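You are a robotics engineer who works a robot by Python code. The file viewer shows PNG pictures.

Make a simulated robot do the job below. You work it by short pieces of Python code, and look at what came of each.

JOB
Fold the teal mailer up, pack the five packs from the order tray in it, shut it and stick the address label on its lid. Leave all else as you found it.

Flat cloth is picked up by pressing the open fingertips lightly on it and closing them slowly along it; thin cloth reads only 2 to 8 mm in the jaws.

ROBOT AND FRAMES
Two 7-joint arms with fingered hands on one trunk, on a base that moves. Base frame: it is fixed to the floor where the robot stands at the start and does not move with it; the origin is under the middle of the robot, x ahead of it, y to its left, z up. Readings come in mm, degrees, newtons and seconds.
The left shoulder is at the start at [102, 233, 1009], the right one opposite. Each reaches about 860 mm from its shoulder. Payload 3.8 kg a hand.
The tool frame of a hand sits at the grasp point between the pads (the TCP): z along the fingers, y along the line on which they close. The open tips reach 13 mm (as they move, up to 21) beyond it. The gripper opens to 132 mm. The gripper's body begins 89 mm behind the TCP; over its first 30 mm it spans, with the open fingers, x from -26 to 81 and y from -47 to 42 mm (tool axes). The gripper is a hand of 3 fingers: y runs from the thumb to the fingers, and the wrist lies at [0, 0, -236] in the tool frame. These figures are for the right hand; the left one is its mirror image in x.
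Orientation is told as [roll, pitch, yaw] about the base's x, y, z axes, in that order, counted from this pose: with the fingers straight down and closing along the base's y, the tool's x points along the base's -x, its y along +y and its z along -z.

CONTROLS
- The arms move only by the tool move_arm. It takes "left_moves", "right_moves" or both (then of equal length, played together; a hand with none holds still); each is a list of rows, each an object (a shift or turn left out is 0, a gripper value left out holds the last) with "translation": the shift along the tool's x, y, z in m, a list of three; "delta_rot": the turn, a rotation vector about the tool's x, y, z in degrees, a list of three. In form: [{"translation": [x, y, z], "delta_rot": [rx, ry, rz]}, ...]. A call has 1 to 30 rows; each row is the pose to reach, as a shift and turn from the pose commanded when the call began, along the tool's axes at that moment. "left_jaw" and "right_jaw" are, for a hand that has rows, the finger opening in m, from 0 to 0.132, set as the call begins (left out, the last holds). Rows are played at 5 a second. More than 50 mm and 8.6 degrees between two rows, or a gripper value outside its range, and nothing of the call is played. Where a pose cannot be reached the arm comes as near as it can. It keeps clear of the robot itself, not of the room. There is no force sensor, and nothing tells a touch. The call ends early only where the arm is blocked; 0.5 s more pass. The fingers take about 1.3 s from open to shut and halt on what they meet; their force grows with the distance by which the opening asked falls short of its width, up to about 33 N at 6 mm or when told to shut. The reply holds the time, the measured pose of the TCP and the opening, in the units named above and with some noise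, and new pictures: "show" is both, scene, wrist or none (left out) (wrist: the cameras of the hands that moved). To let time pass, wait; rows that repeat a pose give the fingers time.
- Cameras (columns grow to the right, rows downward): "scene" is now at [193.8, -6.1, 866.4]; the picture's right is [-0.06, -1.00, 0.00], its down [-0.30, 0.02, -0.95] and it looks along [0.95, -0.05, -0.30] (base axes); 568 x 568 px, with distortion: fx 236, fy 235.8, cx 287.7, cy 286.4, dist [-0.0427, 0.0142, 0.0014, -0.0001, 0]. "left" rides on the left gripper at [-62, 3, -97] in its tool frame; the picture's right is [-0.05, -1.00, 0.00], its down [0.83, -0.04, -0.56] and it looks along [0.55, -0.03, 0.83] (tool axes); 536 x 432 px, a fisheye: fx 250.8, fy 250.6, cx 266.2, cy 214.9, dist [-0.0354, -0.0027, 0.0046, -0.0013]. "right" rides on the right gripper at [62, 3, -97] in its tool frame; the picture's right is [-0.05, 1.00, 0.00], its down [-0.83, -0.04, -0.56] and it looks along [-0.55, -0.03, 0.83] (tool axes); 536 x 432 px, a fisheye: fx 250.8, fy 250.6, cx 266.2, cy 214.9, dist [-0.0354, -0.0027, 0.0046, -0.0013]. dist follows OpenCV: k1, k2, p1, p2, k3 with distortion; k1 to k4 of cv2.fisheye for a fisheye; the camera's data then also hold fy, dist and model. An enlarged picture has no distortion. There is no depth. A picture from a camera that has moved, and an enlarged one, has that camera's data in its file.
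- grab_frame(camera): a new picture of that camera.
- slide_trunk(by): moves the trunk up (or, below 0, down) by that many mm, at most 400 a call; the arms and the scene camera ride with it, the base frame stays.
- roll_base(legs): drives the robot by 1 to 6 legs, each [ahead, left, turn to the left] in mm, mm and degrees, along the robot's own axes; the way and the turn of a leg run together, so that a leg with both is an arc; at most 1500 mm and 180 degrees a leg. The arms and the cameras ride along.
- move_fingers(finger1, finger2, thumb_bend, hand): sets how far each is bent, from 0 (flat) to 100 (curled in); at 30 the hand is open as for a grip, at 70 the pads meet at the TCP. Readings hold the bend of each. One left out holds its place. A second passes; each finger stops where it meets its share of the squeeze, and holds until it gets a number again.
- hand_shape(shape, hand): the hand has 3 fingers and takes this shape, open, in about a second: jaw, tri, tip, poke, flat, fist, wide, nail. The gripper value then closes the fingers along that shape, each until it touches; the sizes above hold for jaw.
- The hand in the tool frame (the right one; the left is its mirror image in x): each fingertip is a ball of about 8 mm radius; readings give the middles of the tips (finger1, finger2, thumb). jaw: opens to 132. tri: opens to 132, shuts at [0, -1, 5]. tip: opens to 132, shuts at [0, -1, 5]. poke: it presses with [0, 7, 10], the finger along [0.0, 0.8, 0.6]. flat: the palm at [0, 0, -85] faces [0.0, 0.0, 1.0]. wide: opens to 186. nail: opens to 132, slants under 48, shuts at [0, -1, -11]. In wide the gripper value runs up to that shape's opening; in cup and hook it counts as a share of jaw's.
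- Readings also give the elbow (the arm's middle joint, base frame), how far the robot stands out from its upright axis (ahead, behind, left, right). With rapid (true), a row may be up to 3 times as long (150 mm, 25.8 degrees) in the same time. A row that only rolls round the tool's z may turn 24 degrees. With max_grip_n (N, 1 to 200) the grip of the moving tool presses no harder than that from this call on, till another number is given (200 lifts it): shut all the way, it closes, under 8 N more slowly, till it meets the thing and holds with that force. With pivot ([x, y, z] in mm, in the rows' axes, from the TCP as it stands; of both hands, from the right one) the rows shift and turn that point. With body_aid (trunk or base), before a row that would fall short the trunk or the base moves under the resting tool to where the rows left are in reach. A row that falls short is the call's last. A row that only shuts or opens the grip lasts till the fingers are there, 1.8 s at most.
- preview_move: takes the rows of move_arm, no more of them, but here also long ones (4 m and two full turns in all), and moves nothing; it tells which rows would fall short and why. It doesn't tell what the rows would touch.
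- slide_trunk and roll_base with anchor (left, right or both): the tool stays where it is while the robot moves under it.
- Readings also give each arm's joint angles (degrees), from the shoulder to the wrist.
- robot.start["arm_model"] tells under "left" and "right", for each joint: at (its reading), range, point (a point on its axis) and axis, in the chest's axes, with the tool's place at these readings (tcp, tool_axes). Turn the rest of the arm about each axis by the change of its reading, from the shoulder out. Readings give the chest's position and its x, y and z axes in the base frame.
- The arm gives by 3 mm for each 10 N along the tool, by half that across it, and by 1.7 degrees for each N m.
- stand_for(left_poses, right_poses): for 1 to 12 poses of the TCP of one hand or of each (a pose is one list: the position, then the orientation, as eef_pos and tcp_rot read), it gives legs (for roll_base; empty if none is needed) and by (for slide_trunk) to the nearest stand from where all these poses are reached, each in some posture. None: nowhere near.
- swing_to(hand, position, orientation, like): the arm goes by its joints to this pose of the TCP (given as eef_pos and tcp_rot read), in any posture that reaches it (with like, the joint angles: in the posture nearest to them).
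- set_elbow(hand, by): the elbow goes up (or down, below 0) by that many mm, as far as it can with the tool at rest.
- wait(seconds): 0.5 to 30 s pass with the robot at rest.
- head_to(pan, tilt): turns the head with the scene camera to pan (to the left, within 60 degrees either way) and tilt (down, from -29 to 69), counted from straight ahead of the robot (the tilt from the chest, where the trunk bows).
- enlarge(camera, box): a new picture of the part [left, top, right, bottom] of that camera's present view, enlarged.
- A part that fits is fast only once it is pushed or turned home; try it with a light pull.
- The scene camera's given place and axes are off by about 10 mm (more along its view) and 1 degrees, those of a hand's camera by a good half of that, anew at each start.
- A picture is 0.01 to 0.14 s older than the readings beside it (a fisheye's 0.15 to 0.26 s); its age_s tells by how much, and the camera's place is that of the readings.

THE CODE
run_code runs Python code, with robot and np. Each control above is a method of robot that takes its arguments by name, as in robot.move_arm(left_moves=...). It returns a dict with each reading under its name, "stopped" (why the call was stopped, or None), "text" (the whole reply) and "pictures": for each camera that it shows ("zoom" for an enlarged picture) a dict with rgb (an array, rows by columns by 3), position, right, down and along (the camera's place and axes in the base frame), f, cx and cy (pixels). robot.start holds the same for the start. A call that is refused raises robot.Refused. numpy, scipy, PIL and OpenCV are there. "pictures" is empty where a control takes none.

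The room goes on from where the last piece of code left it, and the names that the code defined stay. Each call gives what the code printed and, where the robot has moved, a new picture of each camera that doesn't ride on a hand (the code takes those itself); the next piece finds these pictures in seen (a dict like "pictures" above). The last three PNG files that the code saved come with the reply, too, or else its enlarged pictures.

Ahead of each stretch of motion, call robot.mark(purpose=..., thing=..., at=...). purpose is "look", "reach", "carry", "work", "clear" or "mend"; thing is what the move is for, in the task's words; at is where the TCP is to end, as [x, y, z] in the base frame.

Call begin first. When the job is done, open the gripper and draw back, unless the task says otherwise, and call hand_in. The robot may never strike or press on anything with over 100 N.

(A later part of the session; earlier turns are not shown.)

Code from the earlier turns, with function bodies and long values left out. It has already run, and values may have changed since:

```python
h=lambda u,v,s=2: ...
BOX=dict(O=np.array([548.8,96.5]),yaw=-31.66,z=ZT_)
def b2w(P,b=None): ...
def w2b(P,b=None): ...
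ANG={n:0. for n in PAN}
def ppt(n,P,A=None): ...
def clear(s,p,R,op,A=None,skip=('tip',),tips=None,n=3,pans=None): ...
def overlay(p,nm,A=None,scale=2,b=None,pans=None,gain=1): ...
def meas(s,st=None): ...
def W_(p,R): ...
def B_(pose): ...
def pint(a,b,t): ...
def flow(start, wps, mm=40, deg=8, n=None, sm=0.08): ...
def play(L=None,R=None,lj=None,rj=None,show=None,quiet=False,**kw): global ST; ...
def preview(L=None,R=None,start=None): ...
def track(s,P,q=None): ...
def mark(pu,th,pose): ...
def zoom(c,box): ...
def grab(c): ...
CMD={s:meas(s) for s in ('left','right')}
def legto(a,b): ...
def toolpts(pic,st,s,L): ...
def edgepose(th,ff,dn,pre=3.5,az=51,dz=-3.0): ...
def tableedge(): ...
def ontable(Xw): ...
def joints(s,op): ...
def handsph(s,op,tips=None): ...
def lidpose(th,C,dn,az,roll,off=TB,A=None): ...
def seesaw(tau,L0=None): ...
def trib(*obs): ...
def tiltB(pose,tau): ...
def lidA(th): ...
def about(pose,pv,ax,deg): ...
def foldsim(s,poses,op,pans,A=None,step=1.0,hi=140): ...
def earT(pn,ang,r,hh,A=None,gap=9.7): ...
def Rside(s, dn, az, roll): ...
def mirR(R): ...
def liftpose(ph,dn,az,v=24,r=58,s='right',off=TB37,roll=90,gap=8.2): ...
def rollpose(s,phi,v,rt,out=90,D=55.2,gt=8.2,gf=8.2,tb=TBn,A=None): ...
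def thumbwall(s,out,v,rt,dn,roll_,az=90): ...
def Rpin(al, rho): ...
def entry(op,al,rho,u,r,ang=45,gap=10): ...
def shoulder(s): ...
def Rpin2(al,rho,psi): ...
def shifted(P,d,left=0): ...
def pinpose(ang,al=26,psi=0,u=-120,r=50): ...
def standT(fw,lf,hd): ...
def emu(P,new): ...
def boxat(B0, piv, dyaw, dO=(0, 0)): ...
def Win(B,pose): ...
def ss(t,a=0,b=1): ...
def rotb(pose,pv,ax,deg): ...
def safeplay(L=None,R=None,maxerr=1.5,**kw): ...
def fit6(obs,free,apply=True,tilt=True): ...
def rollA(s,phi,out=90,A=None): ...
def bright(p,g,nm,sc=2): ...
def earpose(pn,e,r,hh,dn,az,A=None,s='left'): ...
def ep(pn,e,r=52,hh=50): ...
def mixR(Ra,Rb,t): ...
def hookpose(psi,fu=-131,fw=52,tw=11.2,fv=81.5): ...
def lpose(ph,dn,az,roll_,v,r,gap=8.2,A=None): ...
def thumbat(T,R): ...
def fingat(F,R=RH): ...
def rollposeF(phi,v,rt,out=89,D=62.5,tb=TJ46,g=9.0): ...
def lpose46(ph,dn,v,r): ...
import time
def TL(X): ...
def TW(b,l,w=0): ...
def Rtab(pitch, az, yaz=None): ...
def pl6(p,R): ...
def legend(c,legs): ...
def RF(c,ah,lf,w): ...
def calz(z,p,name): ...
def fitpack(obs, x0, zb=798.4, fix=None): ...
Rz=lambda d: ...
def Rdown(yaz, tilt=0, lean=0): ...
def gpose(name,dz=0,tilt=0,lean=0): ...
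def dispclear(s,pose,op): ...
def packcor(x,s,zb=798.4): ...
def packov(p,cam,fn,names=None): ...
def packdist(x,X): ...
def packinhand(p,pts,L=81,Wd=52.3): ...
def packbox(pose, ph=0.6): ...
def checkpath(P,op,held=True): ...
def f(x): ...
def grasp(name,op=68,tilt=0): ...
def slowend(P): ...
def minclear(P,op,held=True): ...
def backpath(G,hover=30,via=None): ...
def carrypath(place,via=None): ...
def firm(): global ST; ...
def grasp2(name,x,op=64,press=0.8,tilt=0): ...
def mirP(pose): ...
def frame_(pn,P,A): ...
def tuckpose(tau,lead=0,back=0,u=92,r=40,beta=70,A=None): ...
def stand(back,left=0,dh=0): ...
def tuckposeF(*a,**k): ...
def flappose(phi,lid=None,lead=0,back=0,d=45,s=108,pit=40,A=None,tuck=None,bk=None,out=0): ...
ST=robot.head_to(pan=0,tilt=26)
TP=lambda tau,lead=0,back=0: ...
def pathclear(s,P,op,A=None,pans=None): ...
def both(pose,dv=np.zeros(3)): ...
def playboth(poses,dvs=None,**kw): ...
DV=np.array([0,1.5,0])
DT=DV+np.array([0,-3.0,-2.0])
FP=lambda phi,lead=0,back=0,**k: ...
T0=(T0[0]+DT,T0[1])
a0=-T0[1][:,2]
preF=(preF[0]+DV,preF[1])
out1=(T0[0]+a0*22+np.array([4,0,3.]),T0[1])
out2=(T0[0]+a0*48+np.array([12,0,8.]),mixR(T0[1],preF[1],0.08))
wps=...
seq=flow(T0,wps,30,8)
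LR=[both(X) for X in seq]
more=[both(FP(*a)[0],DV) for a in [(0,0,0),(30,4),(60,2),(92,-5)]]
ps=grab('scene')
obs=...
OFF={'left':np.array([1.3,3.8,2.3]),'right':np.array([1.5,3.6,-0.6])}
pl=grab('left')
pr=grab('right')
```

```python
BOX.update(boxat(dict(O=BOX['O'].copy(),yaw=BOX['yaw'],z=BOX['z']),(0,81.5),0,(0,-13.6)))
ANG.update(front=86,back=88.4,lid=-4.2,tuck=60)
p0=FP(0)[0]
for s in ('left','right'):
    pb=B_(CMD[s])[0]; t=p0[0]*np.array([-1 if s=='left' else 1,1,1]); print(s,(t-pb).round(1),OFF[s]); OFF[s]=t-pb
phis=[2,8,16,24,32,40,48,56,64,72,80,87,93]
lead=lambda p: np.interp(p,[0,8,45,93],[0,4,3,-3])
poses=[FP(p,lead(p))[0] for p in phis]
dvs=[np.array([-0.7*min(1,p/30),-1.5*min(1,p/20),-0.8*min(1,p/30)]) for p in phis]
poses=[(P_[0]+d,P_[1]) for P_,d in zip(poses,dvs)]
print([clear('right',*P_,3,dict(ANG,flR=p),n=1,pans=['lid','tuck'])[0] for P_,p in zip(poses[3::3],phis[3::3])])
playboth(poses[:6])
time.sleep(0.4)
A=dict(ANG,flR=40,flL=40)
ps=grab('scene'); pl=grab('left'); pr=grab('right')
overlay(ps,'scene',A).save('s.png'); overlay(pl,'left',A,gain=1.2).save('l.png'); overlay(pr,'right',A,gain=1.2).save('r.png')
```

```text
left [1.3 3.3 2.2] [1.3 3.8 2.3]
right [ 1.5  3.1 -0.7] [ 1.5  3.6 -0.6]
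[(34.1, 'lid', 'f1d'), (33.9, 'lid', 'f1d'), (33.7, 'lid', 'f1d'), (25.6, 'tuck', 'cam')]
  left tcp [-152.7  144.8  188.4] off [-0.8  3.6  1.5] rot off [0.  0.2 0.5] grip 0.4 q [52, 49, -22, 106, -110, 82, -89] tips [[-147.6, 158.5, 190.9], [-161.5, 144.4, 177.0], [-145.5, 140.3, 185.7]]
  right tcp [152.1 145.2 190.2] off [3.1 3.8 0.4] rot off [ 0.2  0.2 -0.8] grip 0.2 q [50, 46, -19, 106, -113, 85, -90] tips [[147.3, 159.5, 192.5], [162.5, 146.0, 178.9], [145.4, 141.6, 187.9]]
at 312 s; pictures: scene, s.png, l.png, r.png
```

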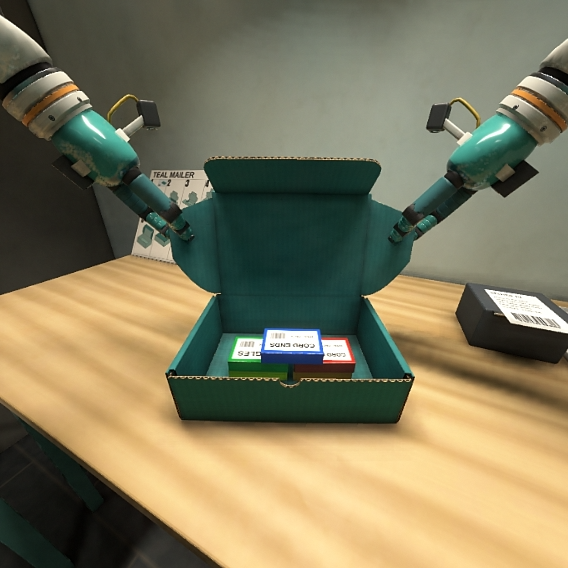

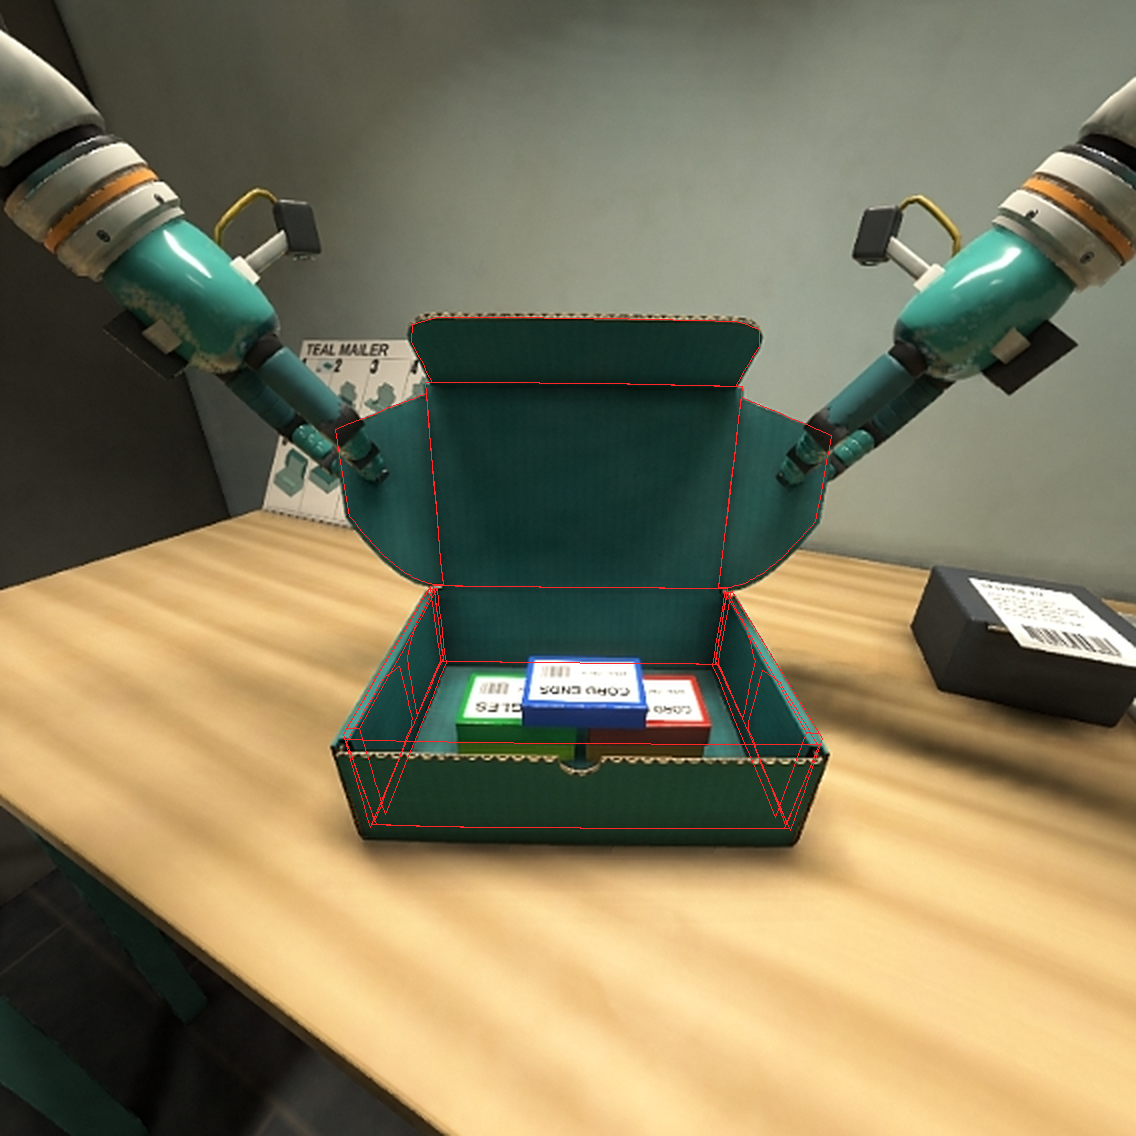

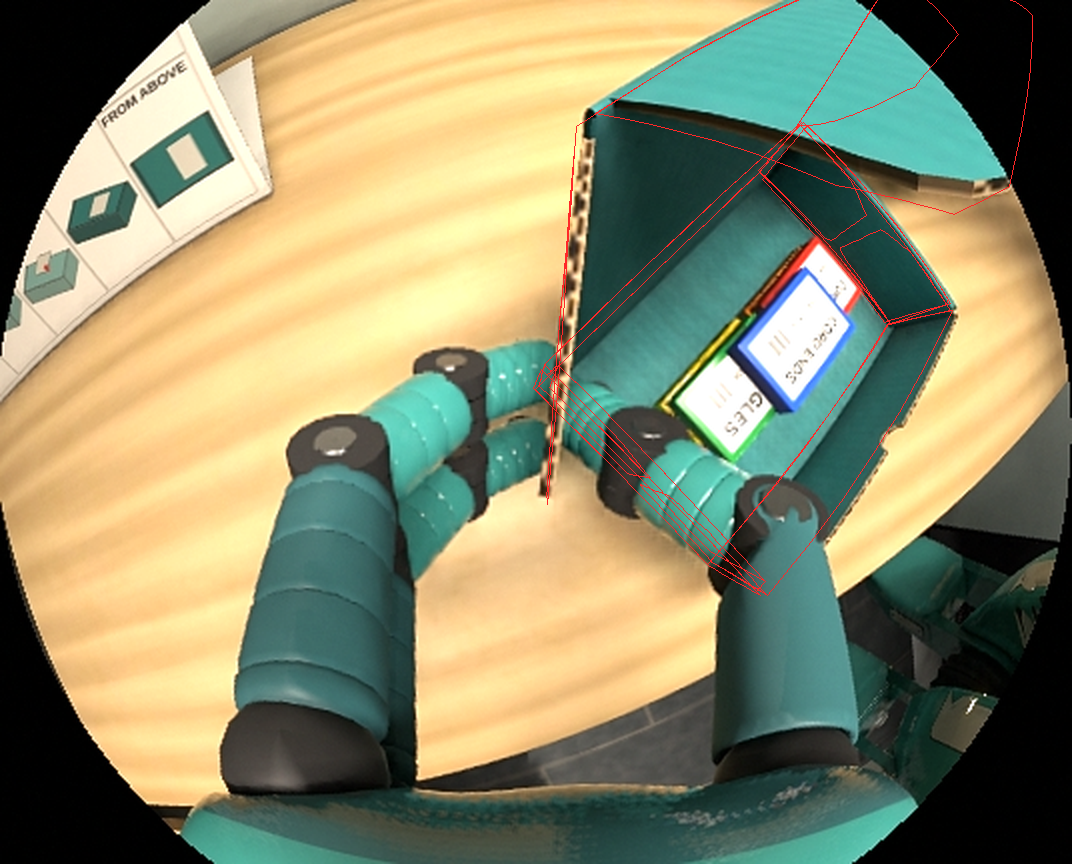

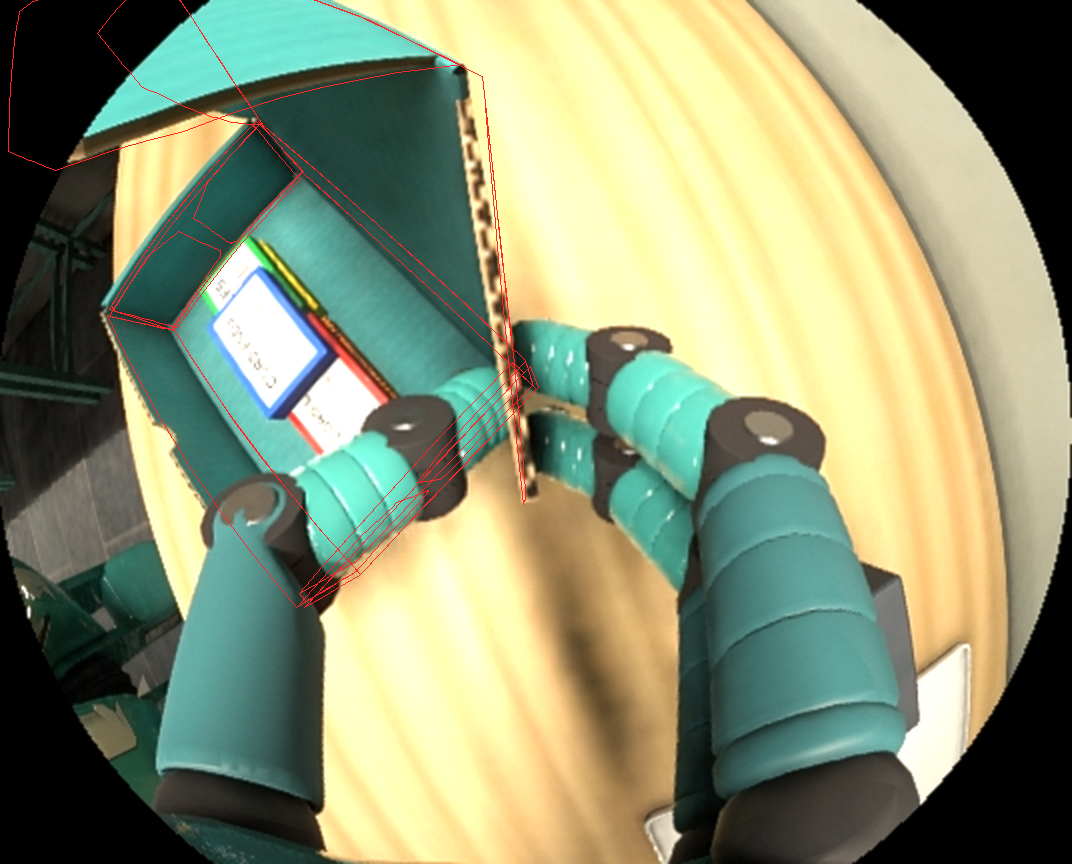

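```python
poses2=[(P_[0]+np.array([1.0,0,0]),P_[1]) for P_ in poses[6:]]
playboth(poses2)
time.sleep(0.5)
A=dict(ANG,flR=93,flL=93)
ps=grab('scene'); pl=grab('left'); pr=grab('right')
overlay(ps,'scene',A).save('s.png'); overlay(pl,'left',A,gain=1.2).save('l.png'); overlay(pr,'right',A,gain=1.2).save('r.png')
```

```text
left tcp [-113.4  127.6  191.8] off [1.5 2.8 3.2] rot off [ 0.2 -0.1  0.2] grip 0.4 q [64, 41, -41, 117, -138, 102, -22] tips [[-120.4, 140.4, 193.9], [-118.8, 120.3, 180.5], [-105.2, 130.0, 189.1]]
  right tcp [114.  127.3 192.5] off [2.  2.2 1. ] rot off [ 0.2  0.3 -0. ] grip 0.2 q [63, 40, -39, 117, -140, 103, -23] tips [[121.5, 140.3, 194.3], [121.4, 119.6, 181.3], [106.8, 129.8, 190.2]]
at 314 s; pictures: scene, s.png, l.png, r.png
```

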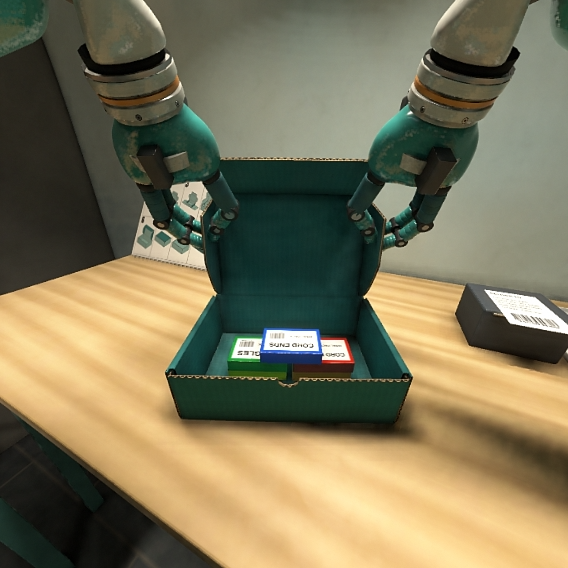

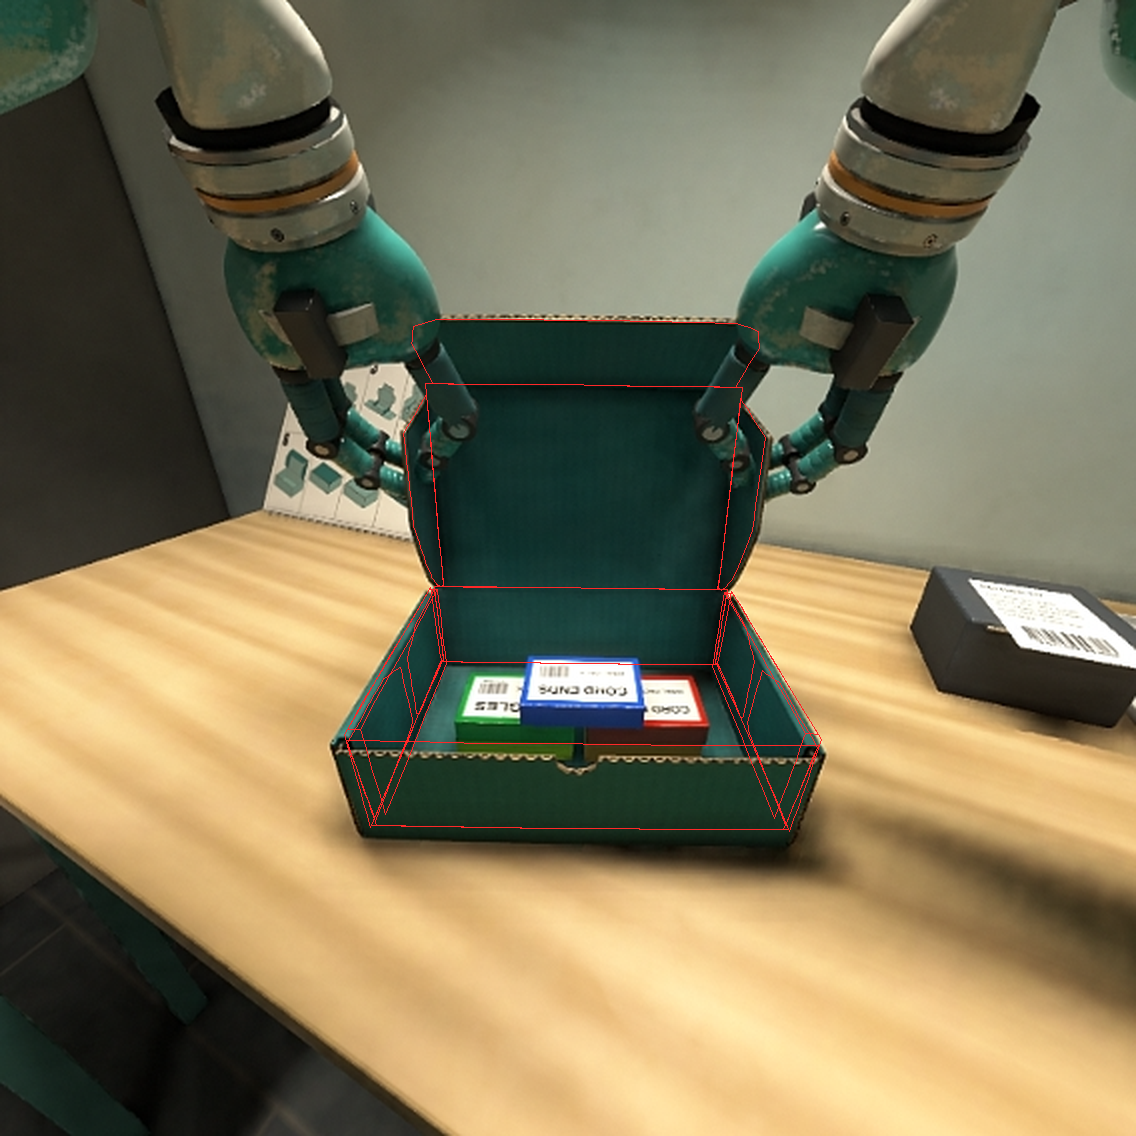

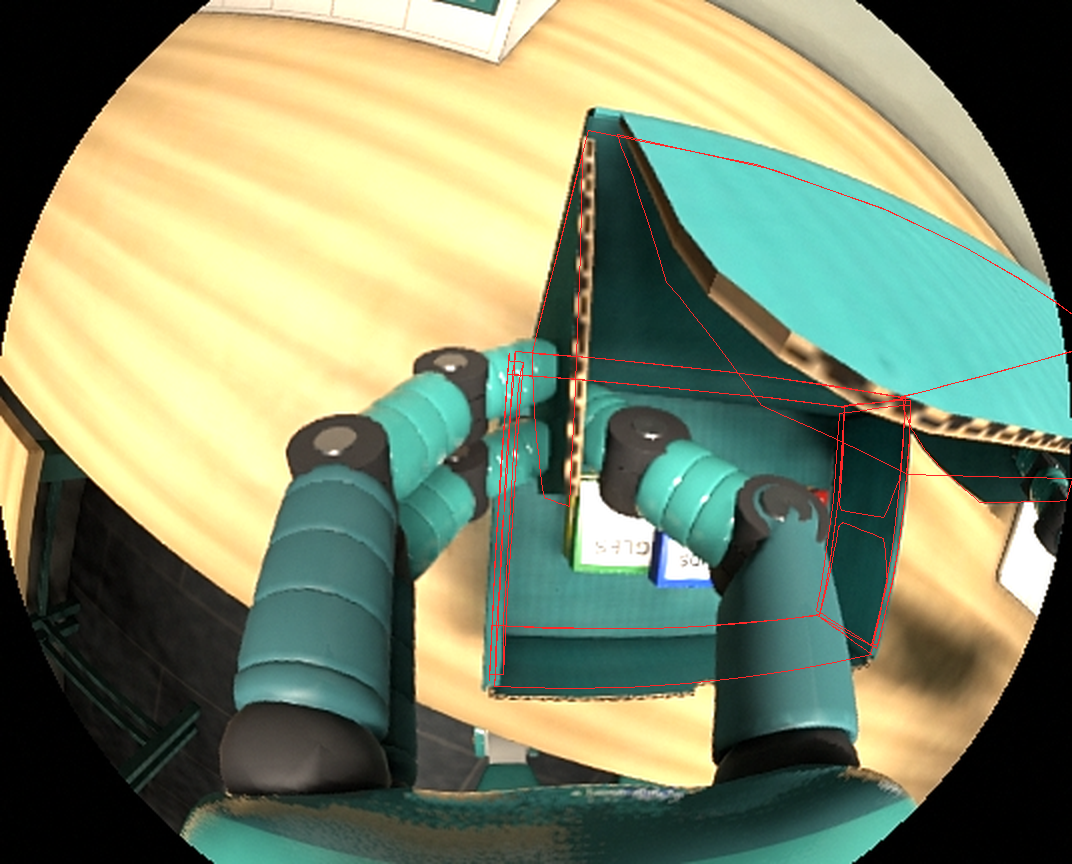

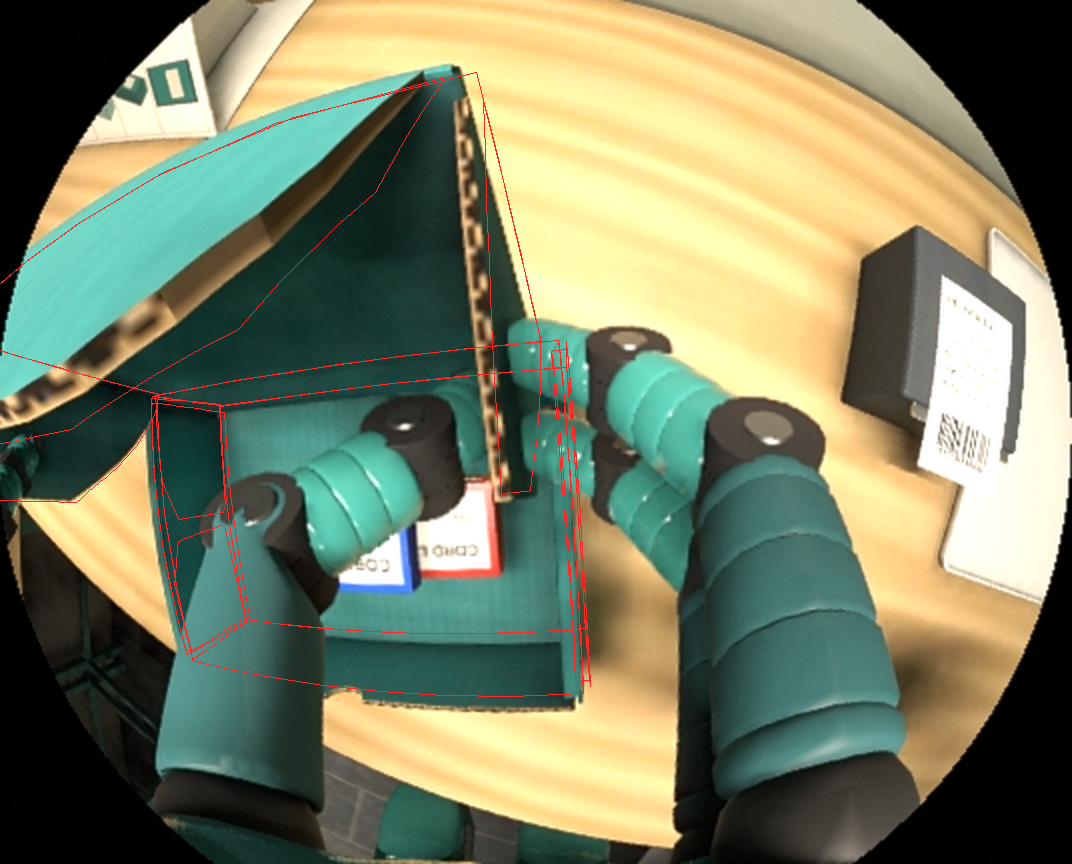

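```python
obs=[(ps,'scene','front',(-123.5,-75.5,1.5),h(337,752)),(ps,'scene','front',(123.5,-75.5,1.5),h(821,761)),(ps,'scene','base',(-126.5,-1.5,0),h(361,836)),(ps,'scene','base',(126.5,-1.5,0),h(792,845)),
(pl,'left','lid',(-115.5,399,1.5),h(592,112)),(pl,'left','front',(-123.5,-75.5,1.5),h(492,695)),(pl,'left','front',(123.5,-75.5,1.5),h(868,666)),(pl,'left','flL',(-181,368.5,1.5),h(571,478)),(pl,'left','base',(-118,1.5,3),h(507,636)),
(pr,'right','lid',(115.5,399,1.5),h(457,70)),(pr,'right','front',(123.5,-75.5,1.5),h(574,708)),(pr,'right','flR',(181,368.5,1.5),h(502,499)),(pr,'right','base',(118,1.5,3),h(560,643)),(pr,'right','back',(-123.5,239.5,1.5),h(152,400))]
ANG.update(flR=92,flL=92)
fit6(obs,['front','back','lid','flR','flL'],tilt=False)
print(ANG['back'],ANG['lid'],ppt('back',np.array([0,239.5,1.5])), [B_(meas(s))[0].round(1) for s in ('left','right')])
HG=ppt('back',np.array([0,239.5,1.5]))
def closepose(s,deg,frac,lead=0):
    p,R=B_(CMD[s]); c=p+R@np.array([0,0,4.5])
    c2,R2=rotb((c,R),HG,[1,0,0],deg); R2=rotb((c,R),c,[1,0,0],deg*frac)[1]
    return (c2-R2@np.array([0,0,4.5]),R2)
print(closepose('right',40,1)[0])
for frac in (1,0.75,0.5):
    q=None; print('frac',frac)
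    for d in range(5,55,5):
        X=closepose('right',d,frac); q,e,m=track('right',[W_(*X)],q)
        if d%10==0 or d==45: print('  ',d,np.round(q).astype(int).tolist(),round(float(e),1),round(float(m)),clear('right',*X,3,dict(ANG,lid=ANG['lid']+d),n=1,pans=['tuck','lid','front','topR']))
    P={s:[W_(*closepose(s,d,frac)) for d in range(5,55,5)] for s in ('left','right')}
    preview(P['left'],P['right'])
```

```text
d [-1.7 -7.4  0. ] rot u,v,w [-0.   -0.   -0.69] {'front': np.float64(85.8), 'back': np.float64(85.5), 'lid': np.float64(-3.9), 'flR': np.float64(91.6), 'flL': np.float64(93.9)} res mm [1.5 1.2 2.2 1.8 1.2 1.6 1.8 2.  4.7 3.2 2.5 1.7 5.4 0.3]
85.51824528080132 -3.9243721802558915 [  0.         168.97783494  77.76608348] [array([-112.3,  133.7,  191.8]), array([115.1, 136.1, 192.5])]
[113.18984498  68.93789294 142.31160131]
frac 1
   10 [77, 53, -66, 128, -142, 90, 0] 0.0 16 [(29.0, 'tuck', 'cam')]
   20 [87, 54, -88, 135, -156, 89, 19] 0.0 8 [(29.0, 'tuck', 'cam')]
   30 [106, 43, -119, 137, -164, 94, 48] 18.4 0 [(29.0, 'tuck', 'cam')]
   40 [119, 16, -143, 133, -161, 103, 83] 0.0 3 [(29.0, 'tuck', 'cam')]
   45 [118, 6, -147, 131, -156, 108, 92] 9.6 0 [(29.0, 'tuck', 'cam')]
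   50 [114, 2, -147, 127, -155, 114, 95] 29.6 0 [(24.7, 'topR', 'f2d')]
every row is in reach
left fingertips at the last pose, as now bent (base frame): [[649.0, 82.0, 929.0], [647.0, 81.0, 905.0], [647.0, 68.0, 918.0]]
right fingertips at the last pose, as now bent (base frame): [[660.0, -157.0, 932.0], [657.0, -157.0, 908.0], [656.0, -143.0, 920.0]]
frac 0.75
   10 [77, 53, -65, 126, -138, 90, -1] 0.0 18 [(26.8, 'tuck', 'cam')]
   20 [86, 55, -83, 133, -149, 87, 15] 0.0 11 [(25.0, 'tuck', 'cam')]
   30 [95, 51, -101, 137, -161, 90, 31] 0.0 4 [(22.9, 'tuck', 'cam')]
   40 [110, 36, -127, 137, -164, 95, 58] 9.5 0 [(20.9, 'tuck', 'cam')]
   45 [115, 26, -137, 135, -164, 99, 72] 0.0 0 [(20.0, 'tuck', 'cam')]
   50 [117, 14, -143, 133, -160, 102, 84] 0.0 4 [(19.3, 'tuck', 'cam')]
every row is in reach
left fingertips at the last pose, as now bent (base frame): [[652.0, 82.0, 929.0], [644.0, 81.0, 906.0], [647.0, 68.0, 919.0]]
right fingertips at the last pose, as now bent (base frame): [[662.0, -157.0, 931.0], [655.0, -158.0, 908.0], [656.0, -143.0, 921.0]]
frac 0.5
   10 [77, 53, -64, 125, -135, 90, -3] 0.0 19 [(25.0, 'tuck', 'cam')]
   20 [86, 56, -79, 131, -141, 86, 11] 0.0 13 [(20.9, 'tuck', 'cam')]
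   30 [92, 54, -92, 135, -150, 86, 23] 0.0 9 [(16.8, 'tuck', 'palm')]
   40 [98, 50, -106, 137, -159, 89, 35] 0.0 5 [(10.5, 'tuck', 'palm')]
   45 [101, 46, -114, 137, -162, 91, 43] 0.0 2 [(7.3, 'tuck', 'thp')]
   50 [106, 40, -122, 137, -164, 93, 52] 2.1 0 [(3.5, 'tuck', 'thp')]
every row is in reach
left fingertips at the last pose, as now bent (base frame): [[654.0, 83.0, 927.0], [642.0, 81.0, 907.0], [647.0, 68.0, 919.0]]
right fingertips at the last pose, as now bent (base frame): [[665.0, -157.0, 930.0], [652.0, -158.0, 909.0], [656.0, -143.0, 921.0]]
at 314 s; pictures: scene
```

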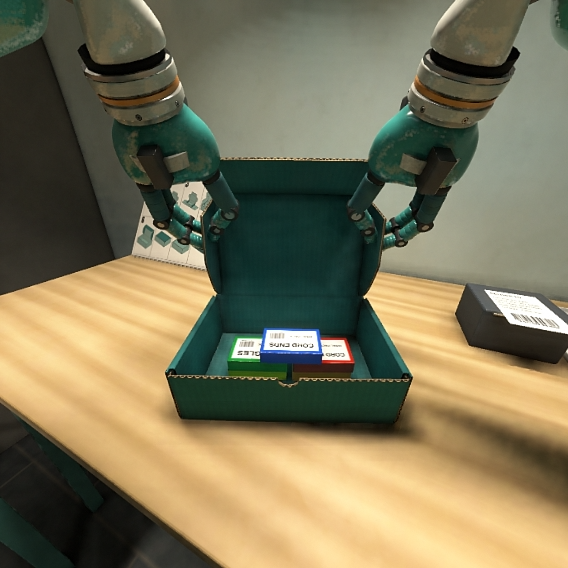

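```python
A0=dict(ANG)
def lidT(A):
    o,eu,es,ei=frame_('lid',(0,239.5,1.5),A); return o,np.c_[eu,es,ei]
o0,Q0=lidT(A0)
REL={s:(Q0.T@(B_(CMD[s])[0]-o0),Q0.T@B_(CMD[s])[1]) for s in ('left','right')}
def Aalpha(al):
    tot=180-al; t0=A0['back']+A0['lid']
    bk=A0['back']+(90-A0['back'])*np.clip((tot-t0)/12,0,1)
    return dict(ANG,back=bk,lid=tot-bk)
def rideLid(s,al,d=(0,0,0)):
    o,Q=lidT(Aalpha(al)); return W_(o+Q@REL[s][0]+np.array(d,float),Q@REL[s][1])
als=[96,92,88,84,80,77,74]
mark('work','lid of the mailer',rideLid('right',52))
dd=(-1.0,0,0)
safeplay(L=[rideLid('left',a,dd) for a in als],R=[rideLid('right',a,dd) for a in als])
print([w2b(np.array(ST[s+'_elbow'])).round() for s in ('left','right')])
time.sleep(0.5)
A=Aalpha(74)
ps=grab('scene'); pl=grab('left'); pr=grab('right')
overlay(ps,'scene',A).save('s.png'); overlay(pl,'left',A,gain=1.4).save('l.png'); overlay(pr,'right',A,gain=1.4).save('r.png')
```

```text
left tcp [-113.5   84.9  166. ] off [1.3 2.4 2.8] rot off [ 0.3 -0.2 -0.1] grip 0.0 q [91, 53, -98, 137, -164, 91, 28] tips [[-120.6, 95.7, 173.2], [-117.7, 83.5, 153.3], [-104.3, 88.3, 163.9]]
  right tcp [113.1  85.6 167.7] off [0.9 1.6 0.6] rot off [-0.2  0.3 -0.2] grip 0.1 q [87, 52, -93, 137, -164, 93, 24] tips [[120.5, 96.9, 174.7], [119.6, 82.4, 155.1], [105.8, 88.9, 166.6]]
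[array([-390.,  -70.,  401.]), array([401., -65., 377.])]
at 316 s; pictures: scene, s.png, l.png, r.png
```

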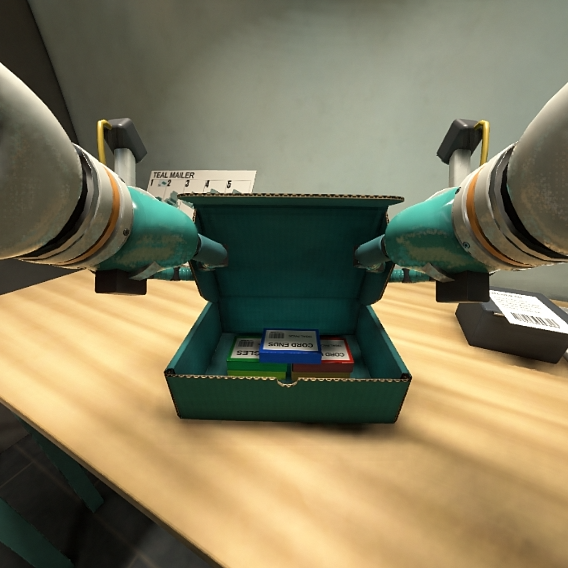

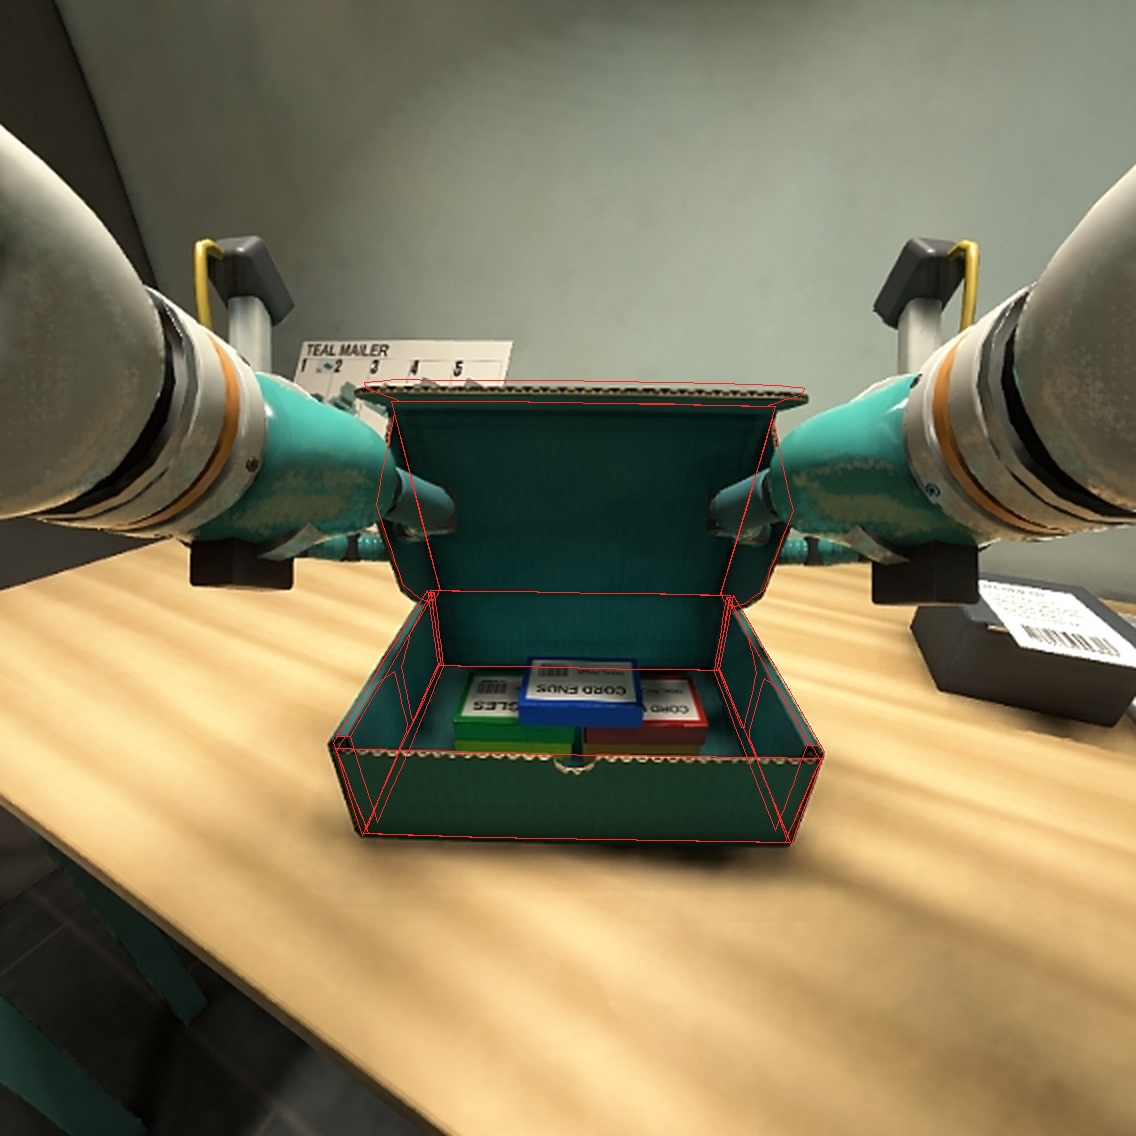

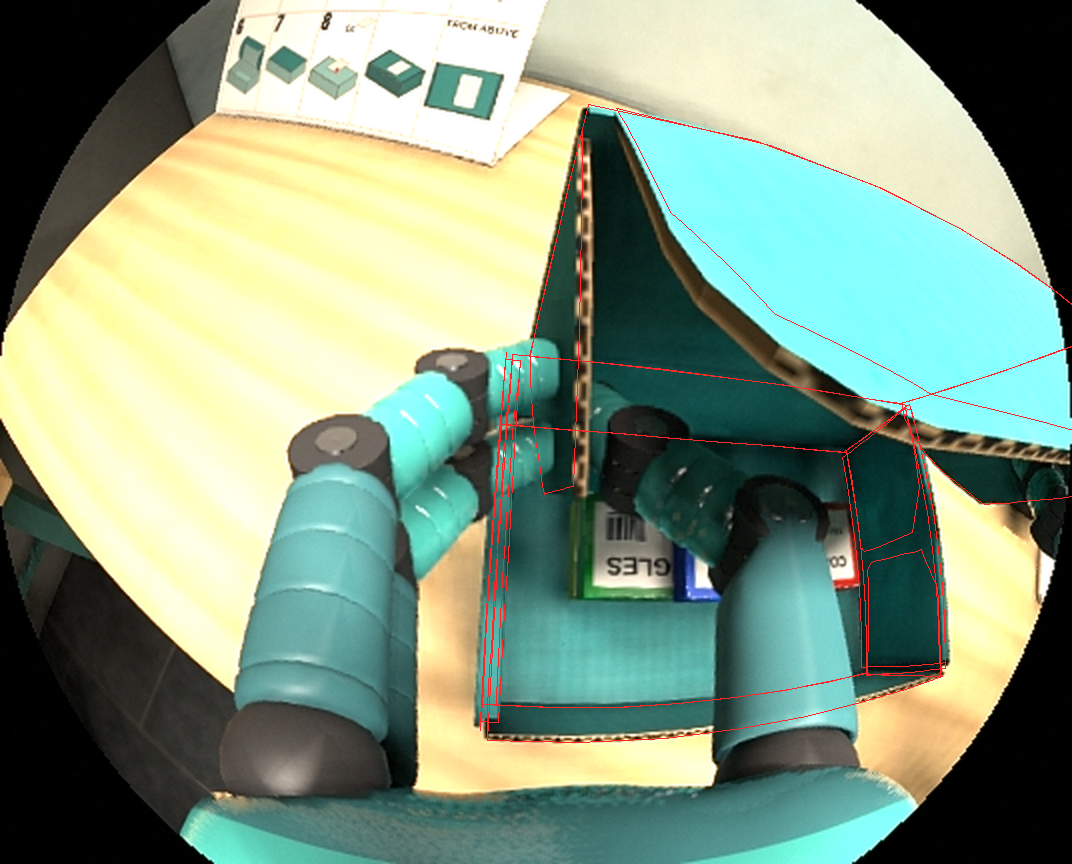

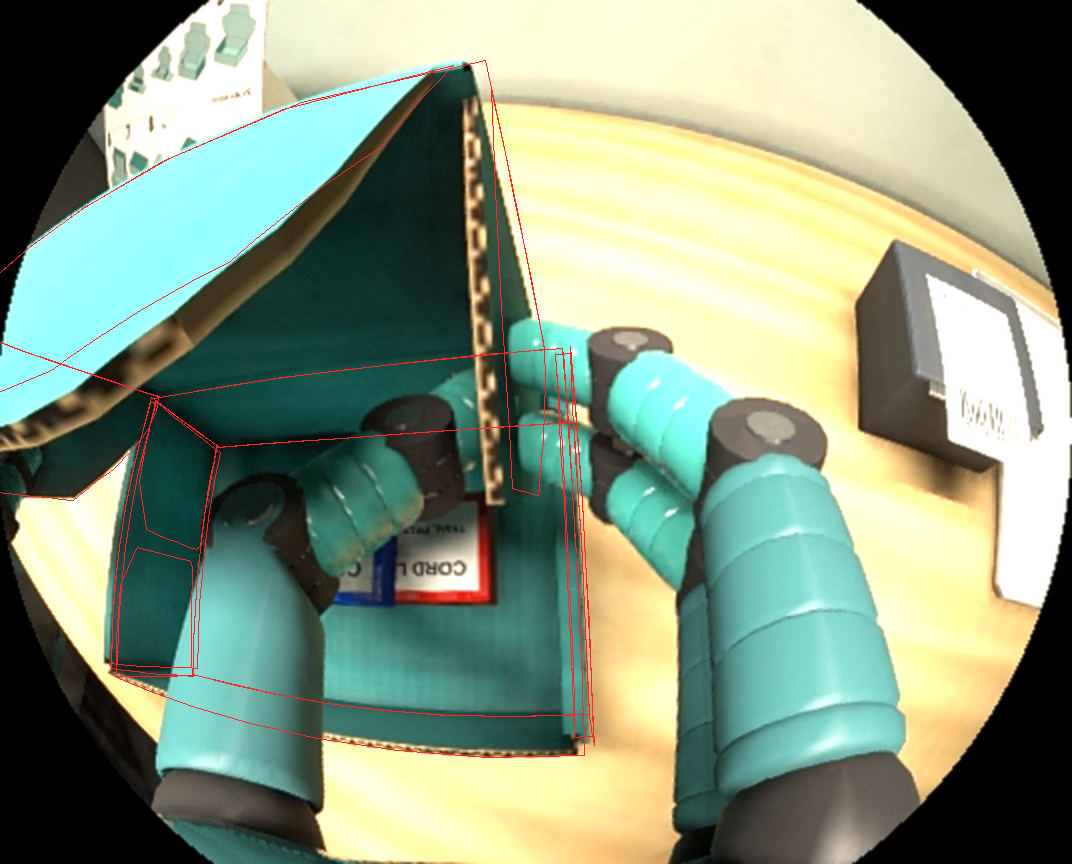

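```python
z1=zoom('scene',[180,265,250,335]); bright(z1,2.5,'a.png')
z2=zoom('scene',[335,268,405,338]); bright(z2,2.5,'b.png')
```

```text
at 316 s; pictures: a.png, b.png
```

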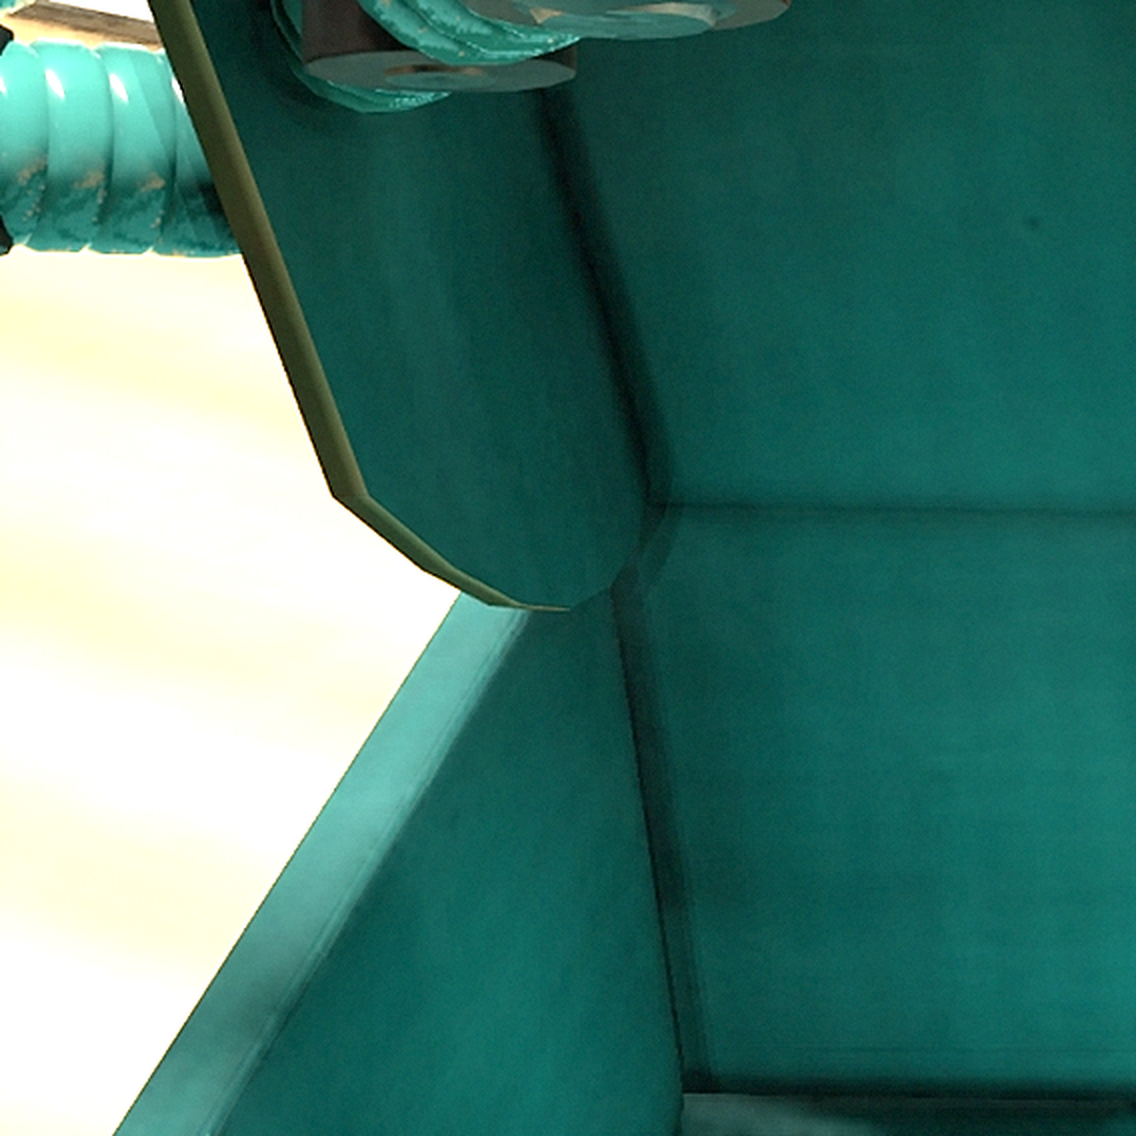

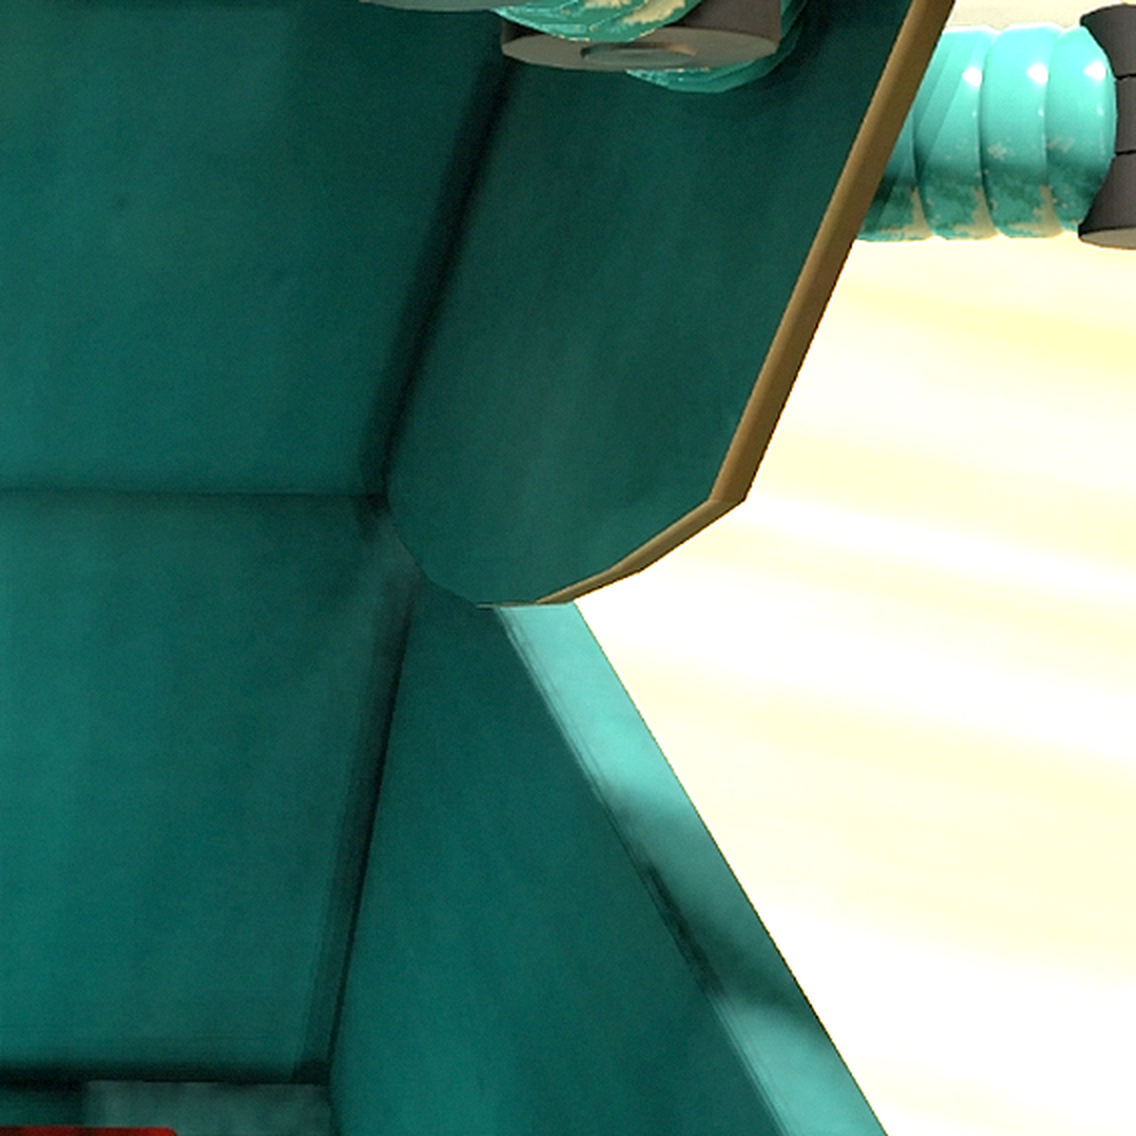

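```python
def rideLid2(s,al,inw,d=(-1.0,0,0)):
    X=rideLid(s,al,d); sg=1 if s=='left' else -1
    return (X[0]+sg*inw*(b2w(np.array([1.,0,0]))-b2w(np.zeros(3))),X[1])
als=[73,70,67,64,61]
safeplay(L=[rideLid2('left',a,1.5) for a in als],R=[rideLid2('right',a,2.2) for a in als],maxerr=30)
print([w2b(np.array(ST[s+'_elbow'])).round() for s in ('left','right')],ST['stopped'])
time.sleep(0.5)
A=Aalpha(61)
ps=grab('scene'); pl=grab('left'); pr=grab('right')
overlay(ps,'scene',A,gain=1.4).save('s.png'); overlay(pl,'left',A,gain=1.4).save('l.png'); overlay(pr,'right',A,gain=1.4).save('r.png')
```

```text
left tcp [-111.5   68.1  145.7] off [1.7 2.7 2.8] rot off [-0.1 -0.2  0. ] grip 0.0 q [118, 22, -141, 135, -164, 100, 79] tips [[-118.1, 75.2, 156.0], [-115.7, 69.5, 133.0], [-103.6, 70.7, 145.9]]
  right tcp [110.3  68.1 146.9] off [ 0.3  2.2 -0.1] rot off [ 0.1  0.1 -0.3] grip 0.1 q [116, 24, -137, 135, -164, 102, 73] tips [[117.7, 77.5, 156.3], [116.8, 67.8, 133.9], [103.1, 71.6, 146.6]]
[array([-196.,  -44.,  484.]), array([223., -34., 476.])] None
at 318 s; pictures: scene, s.png, l.png, r.png
```

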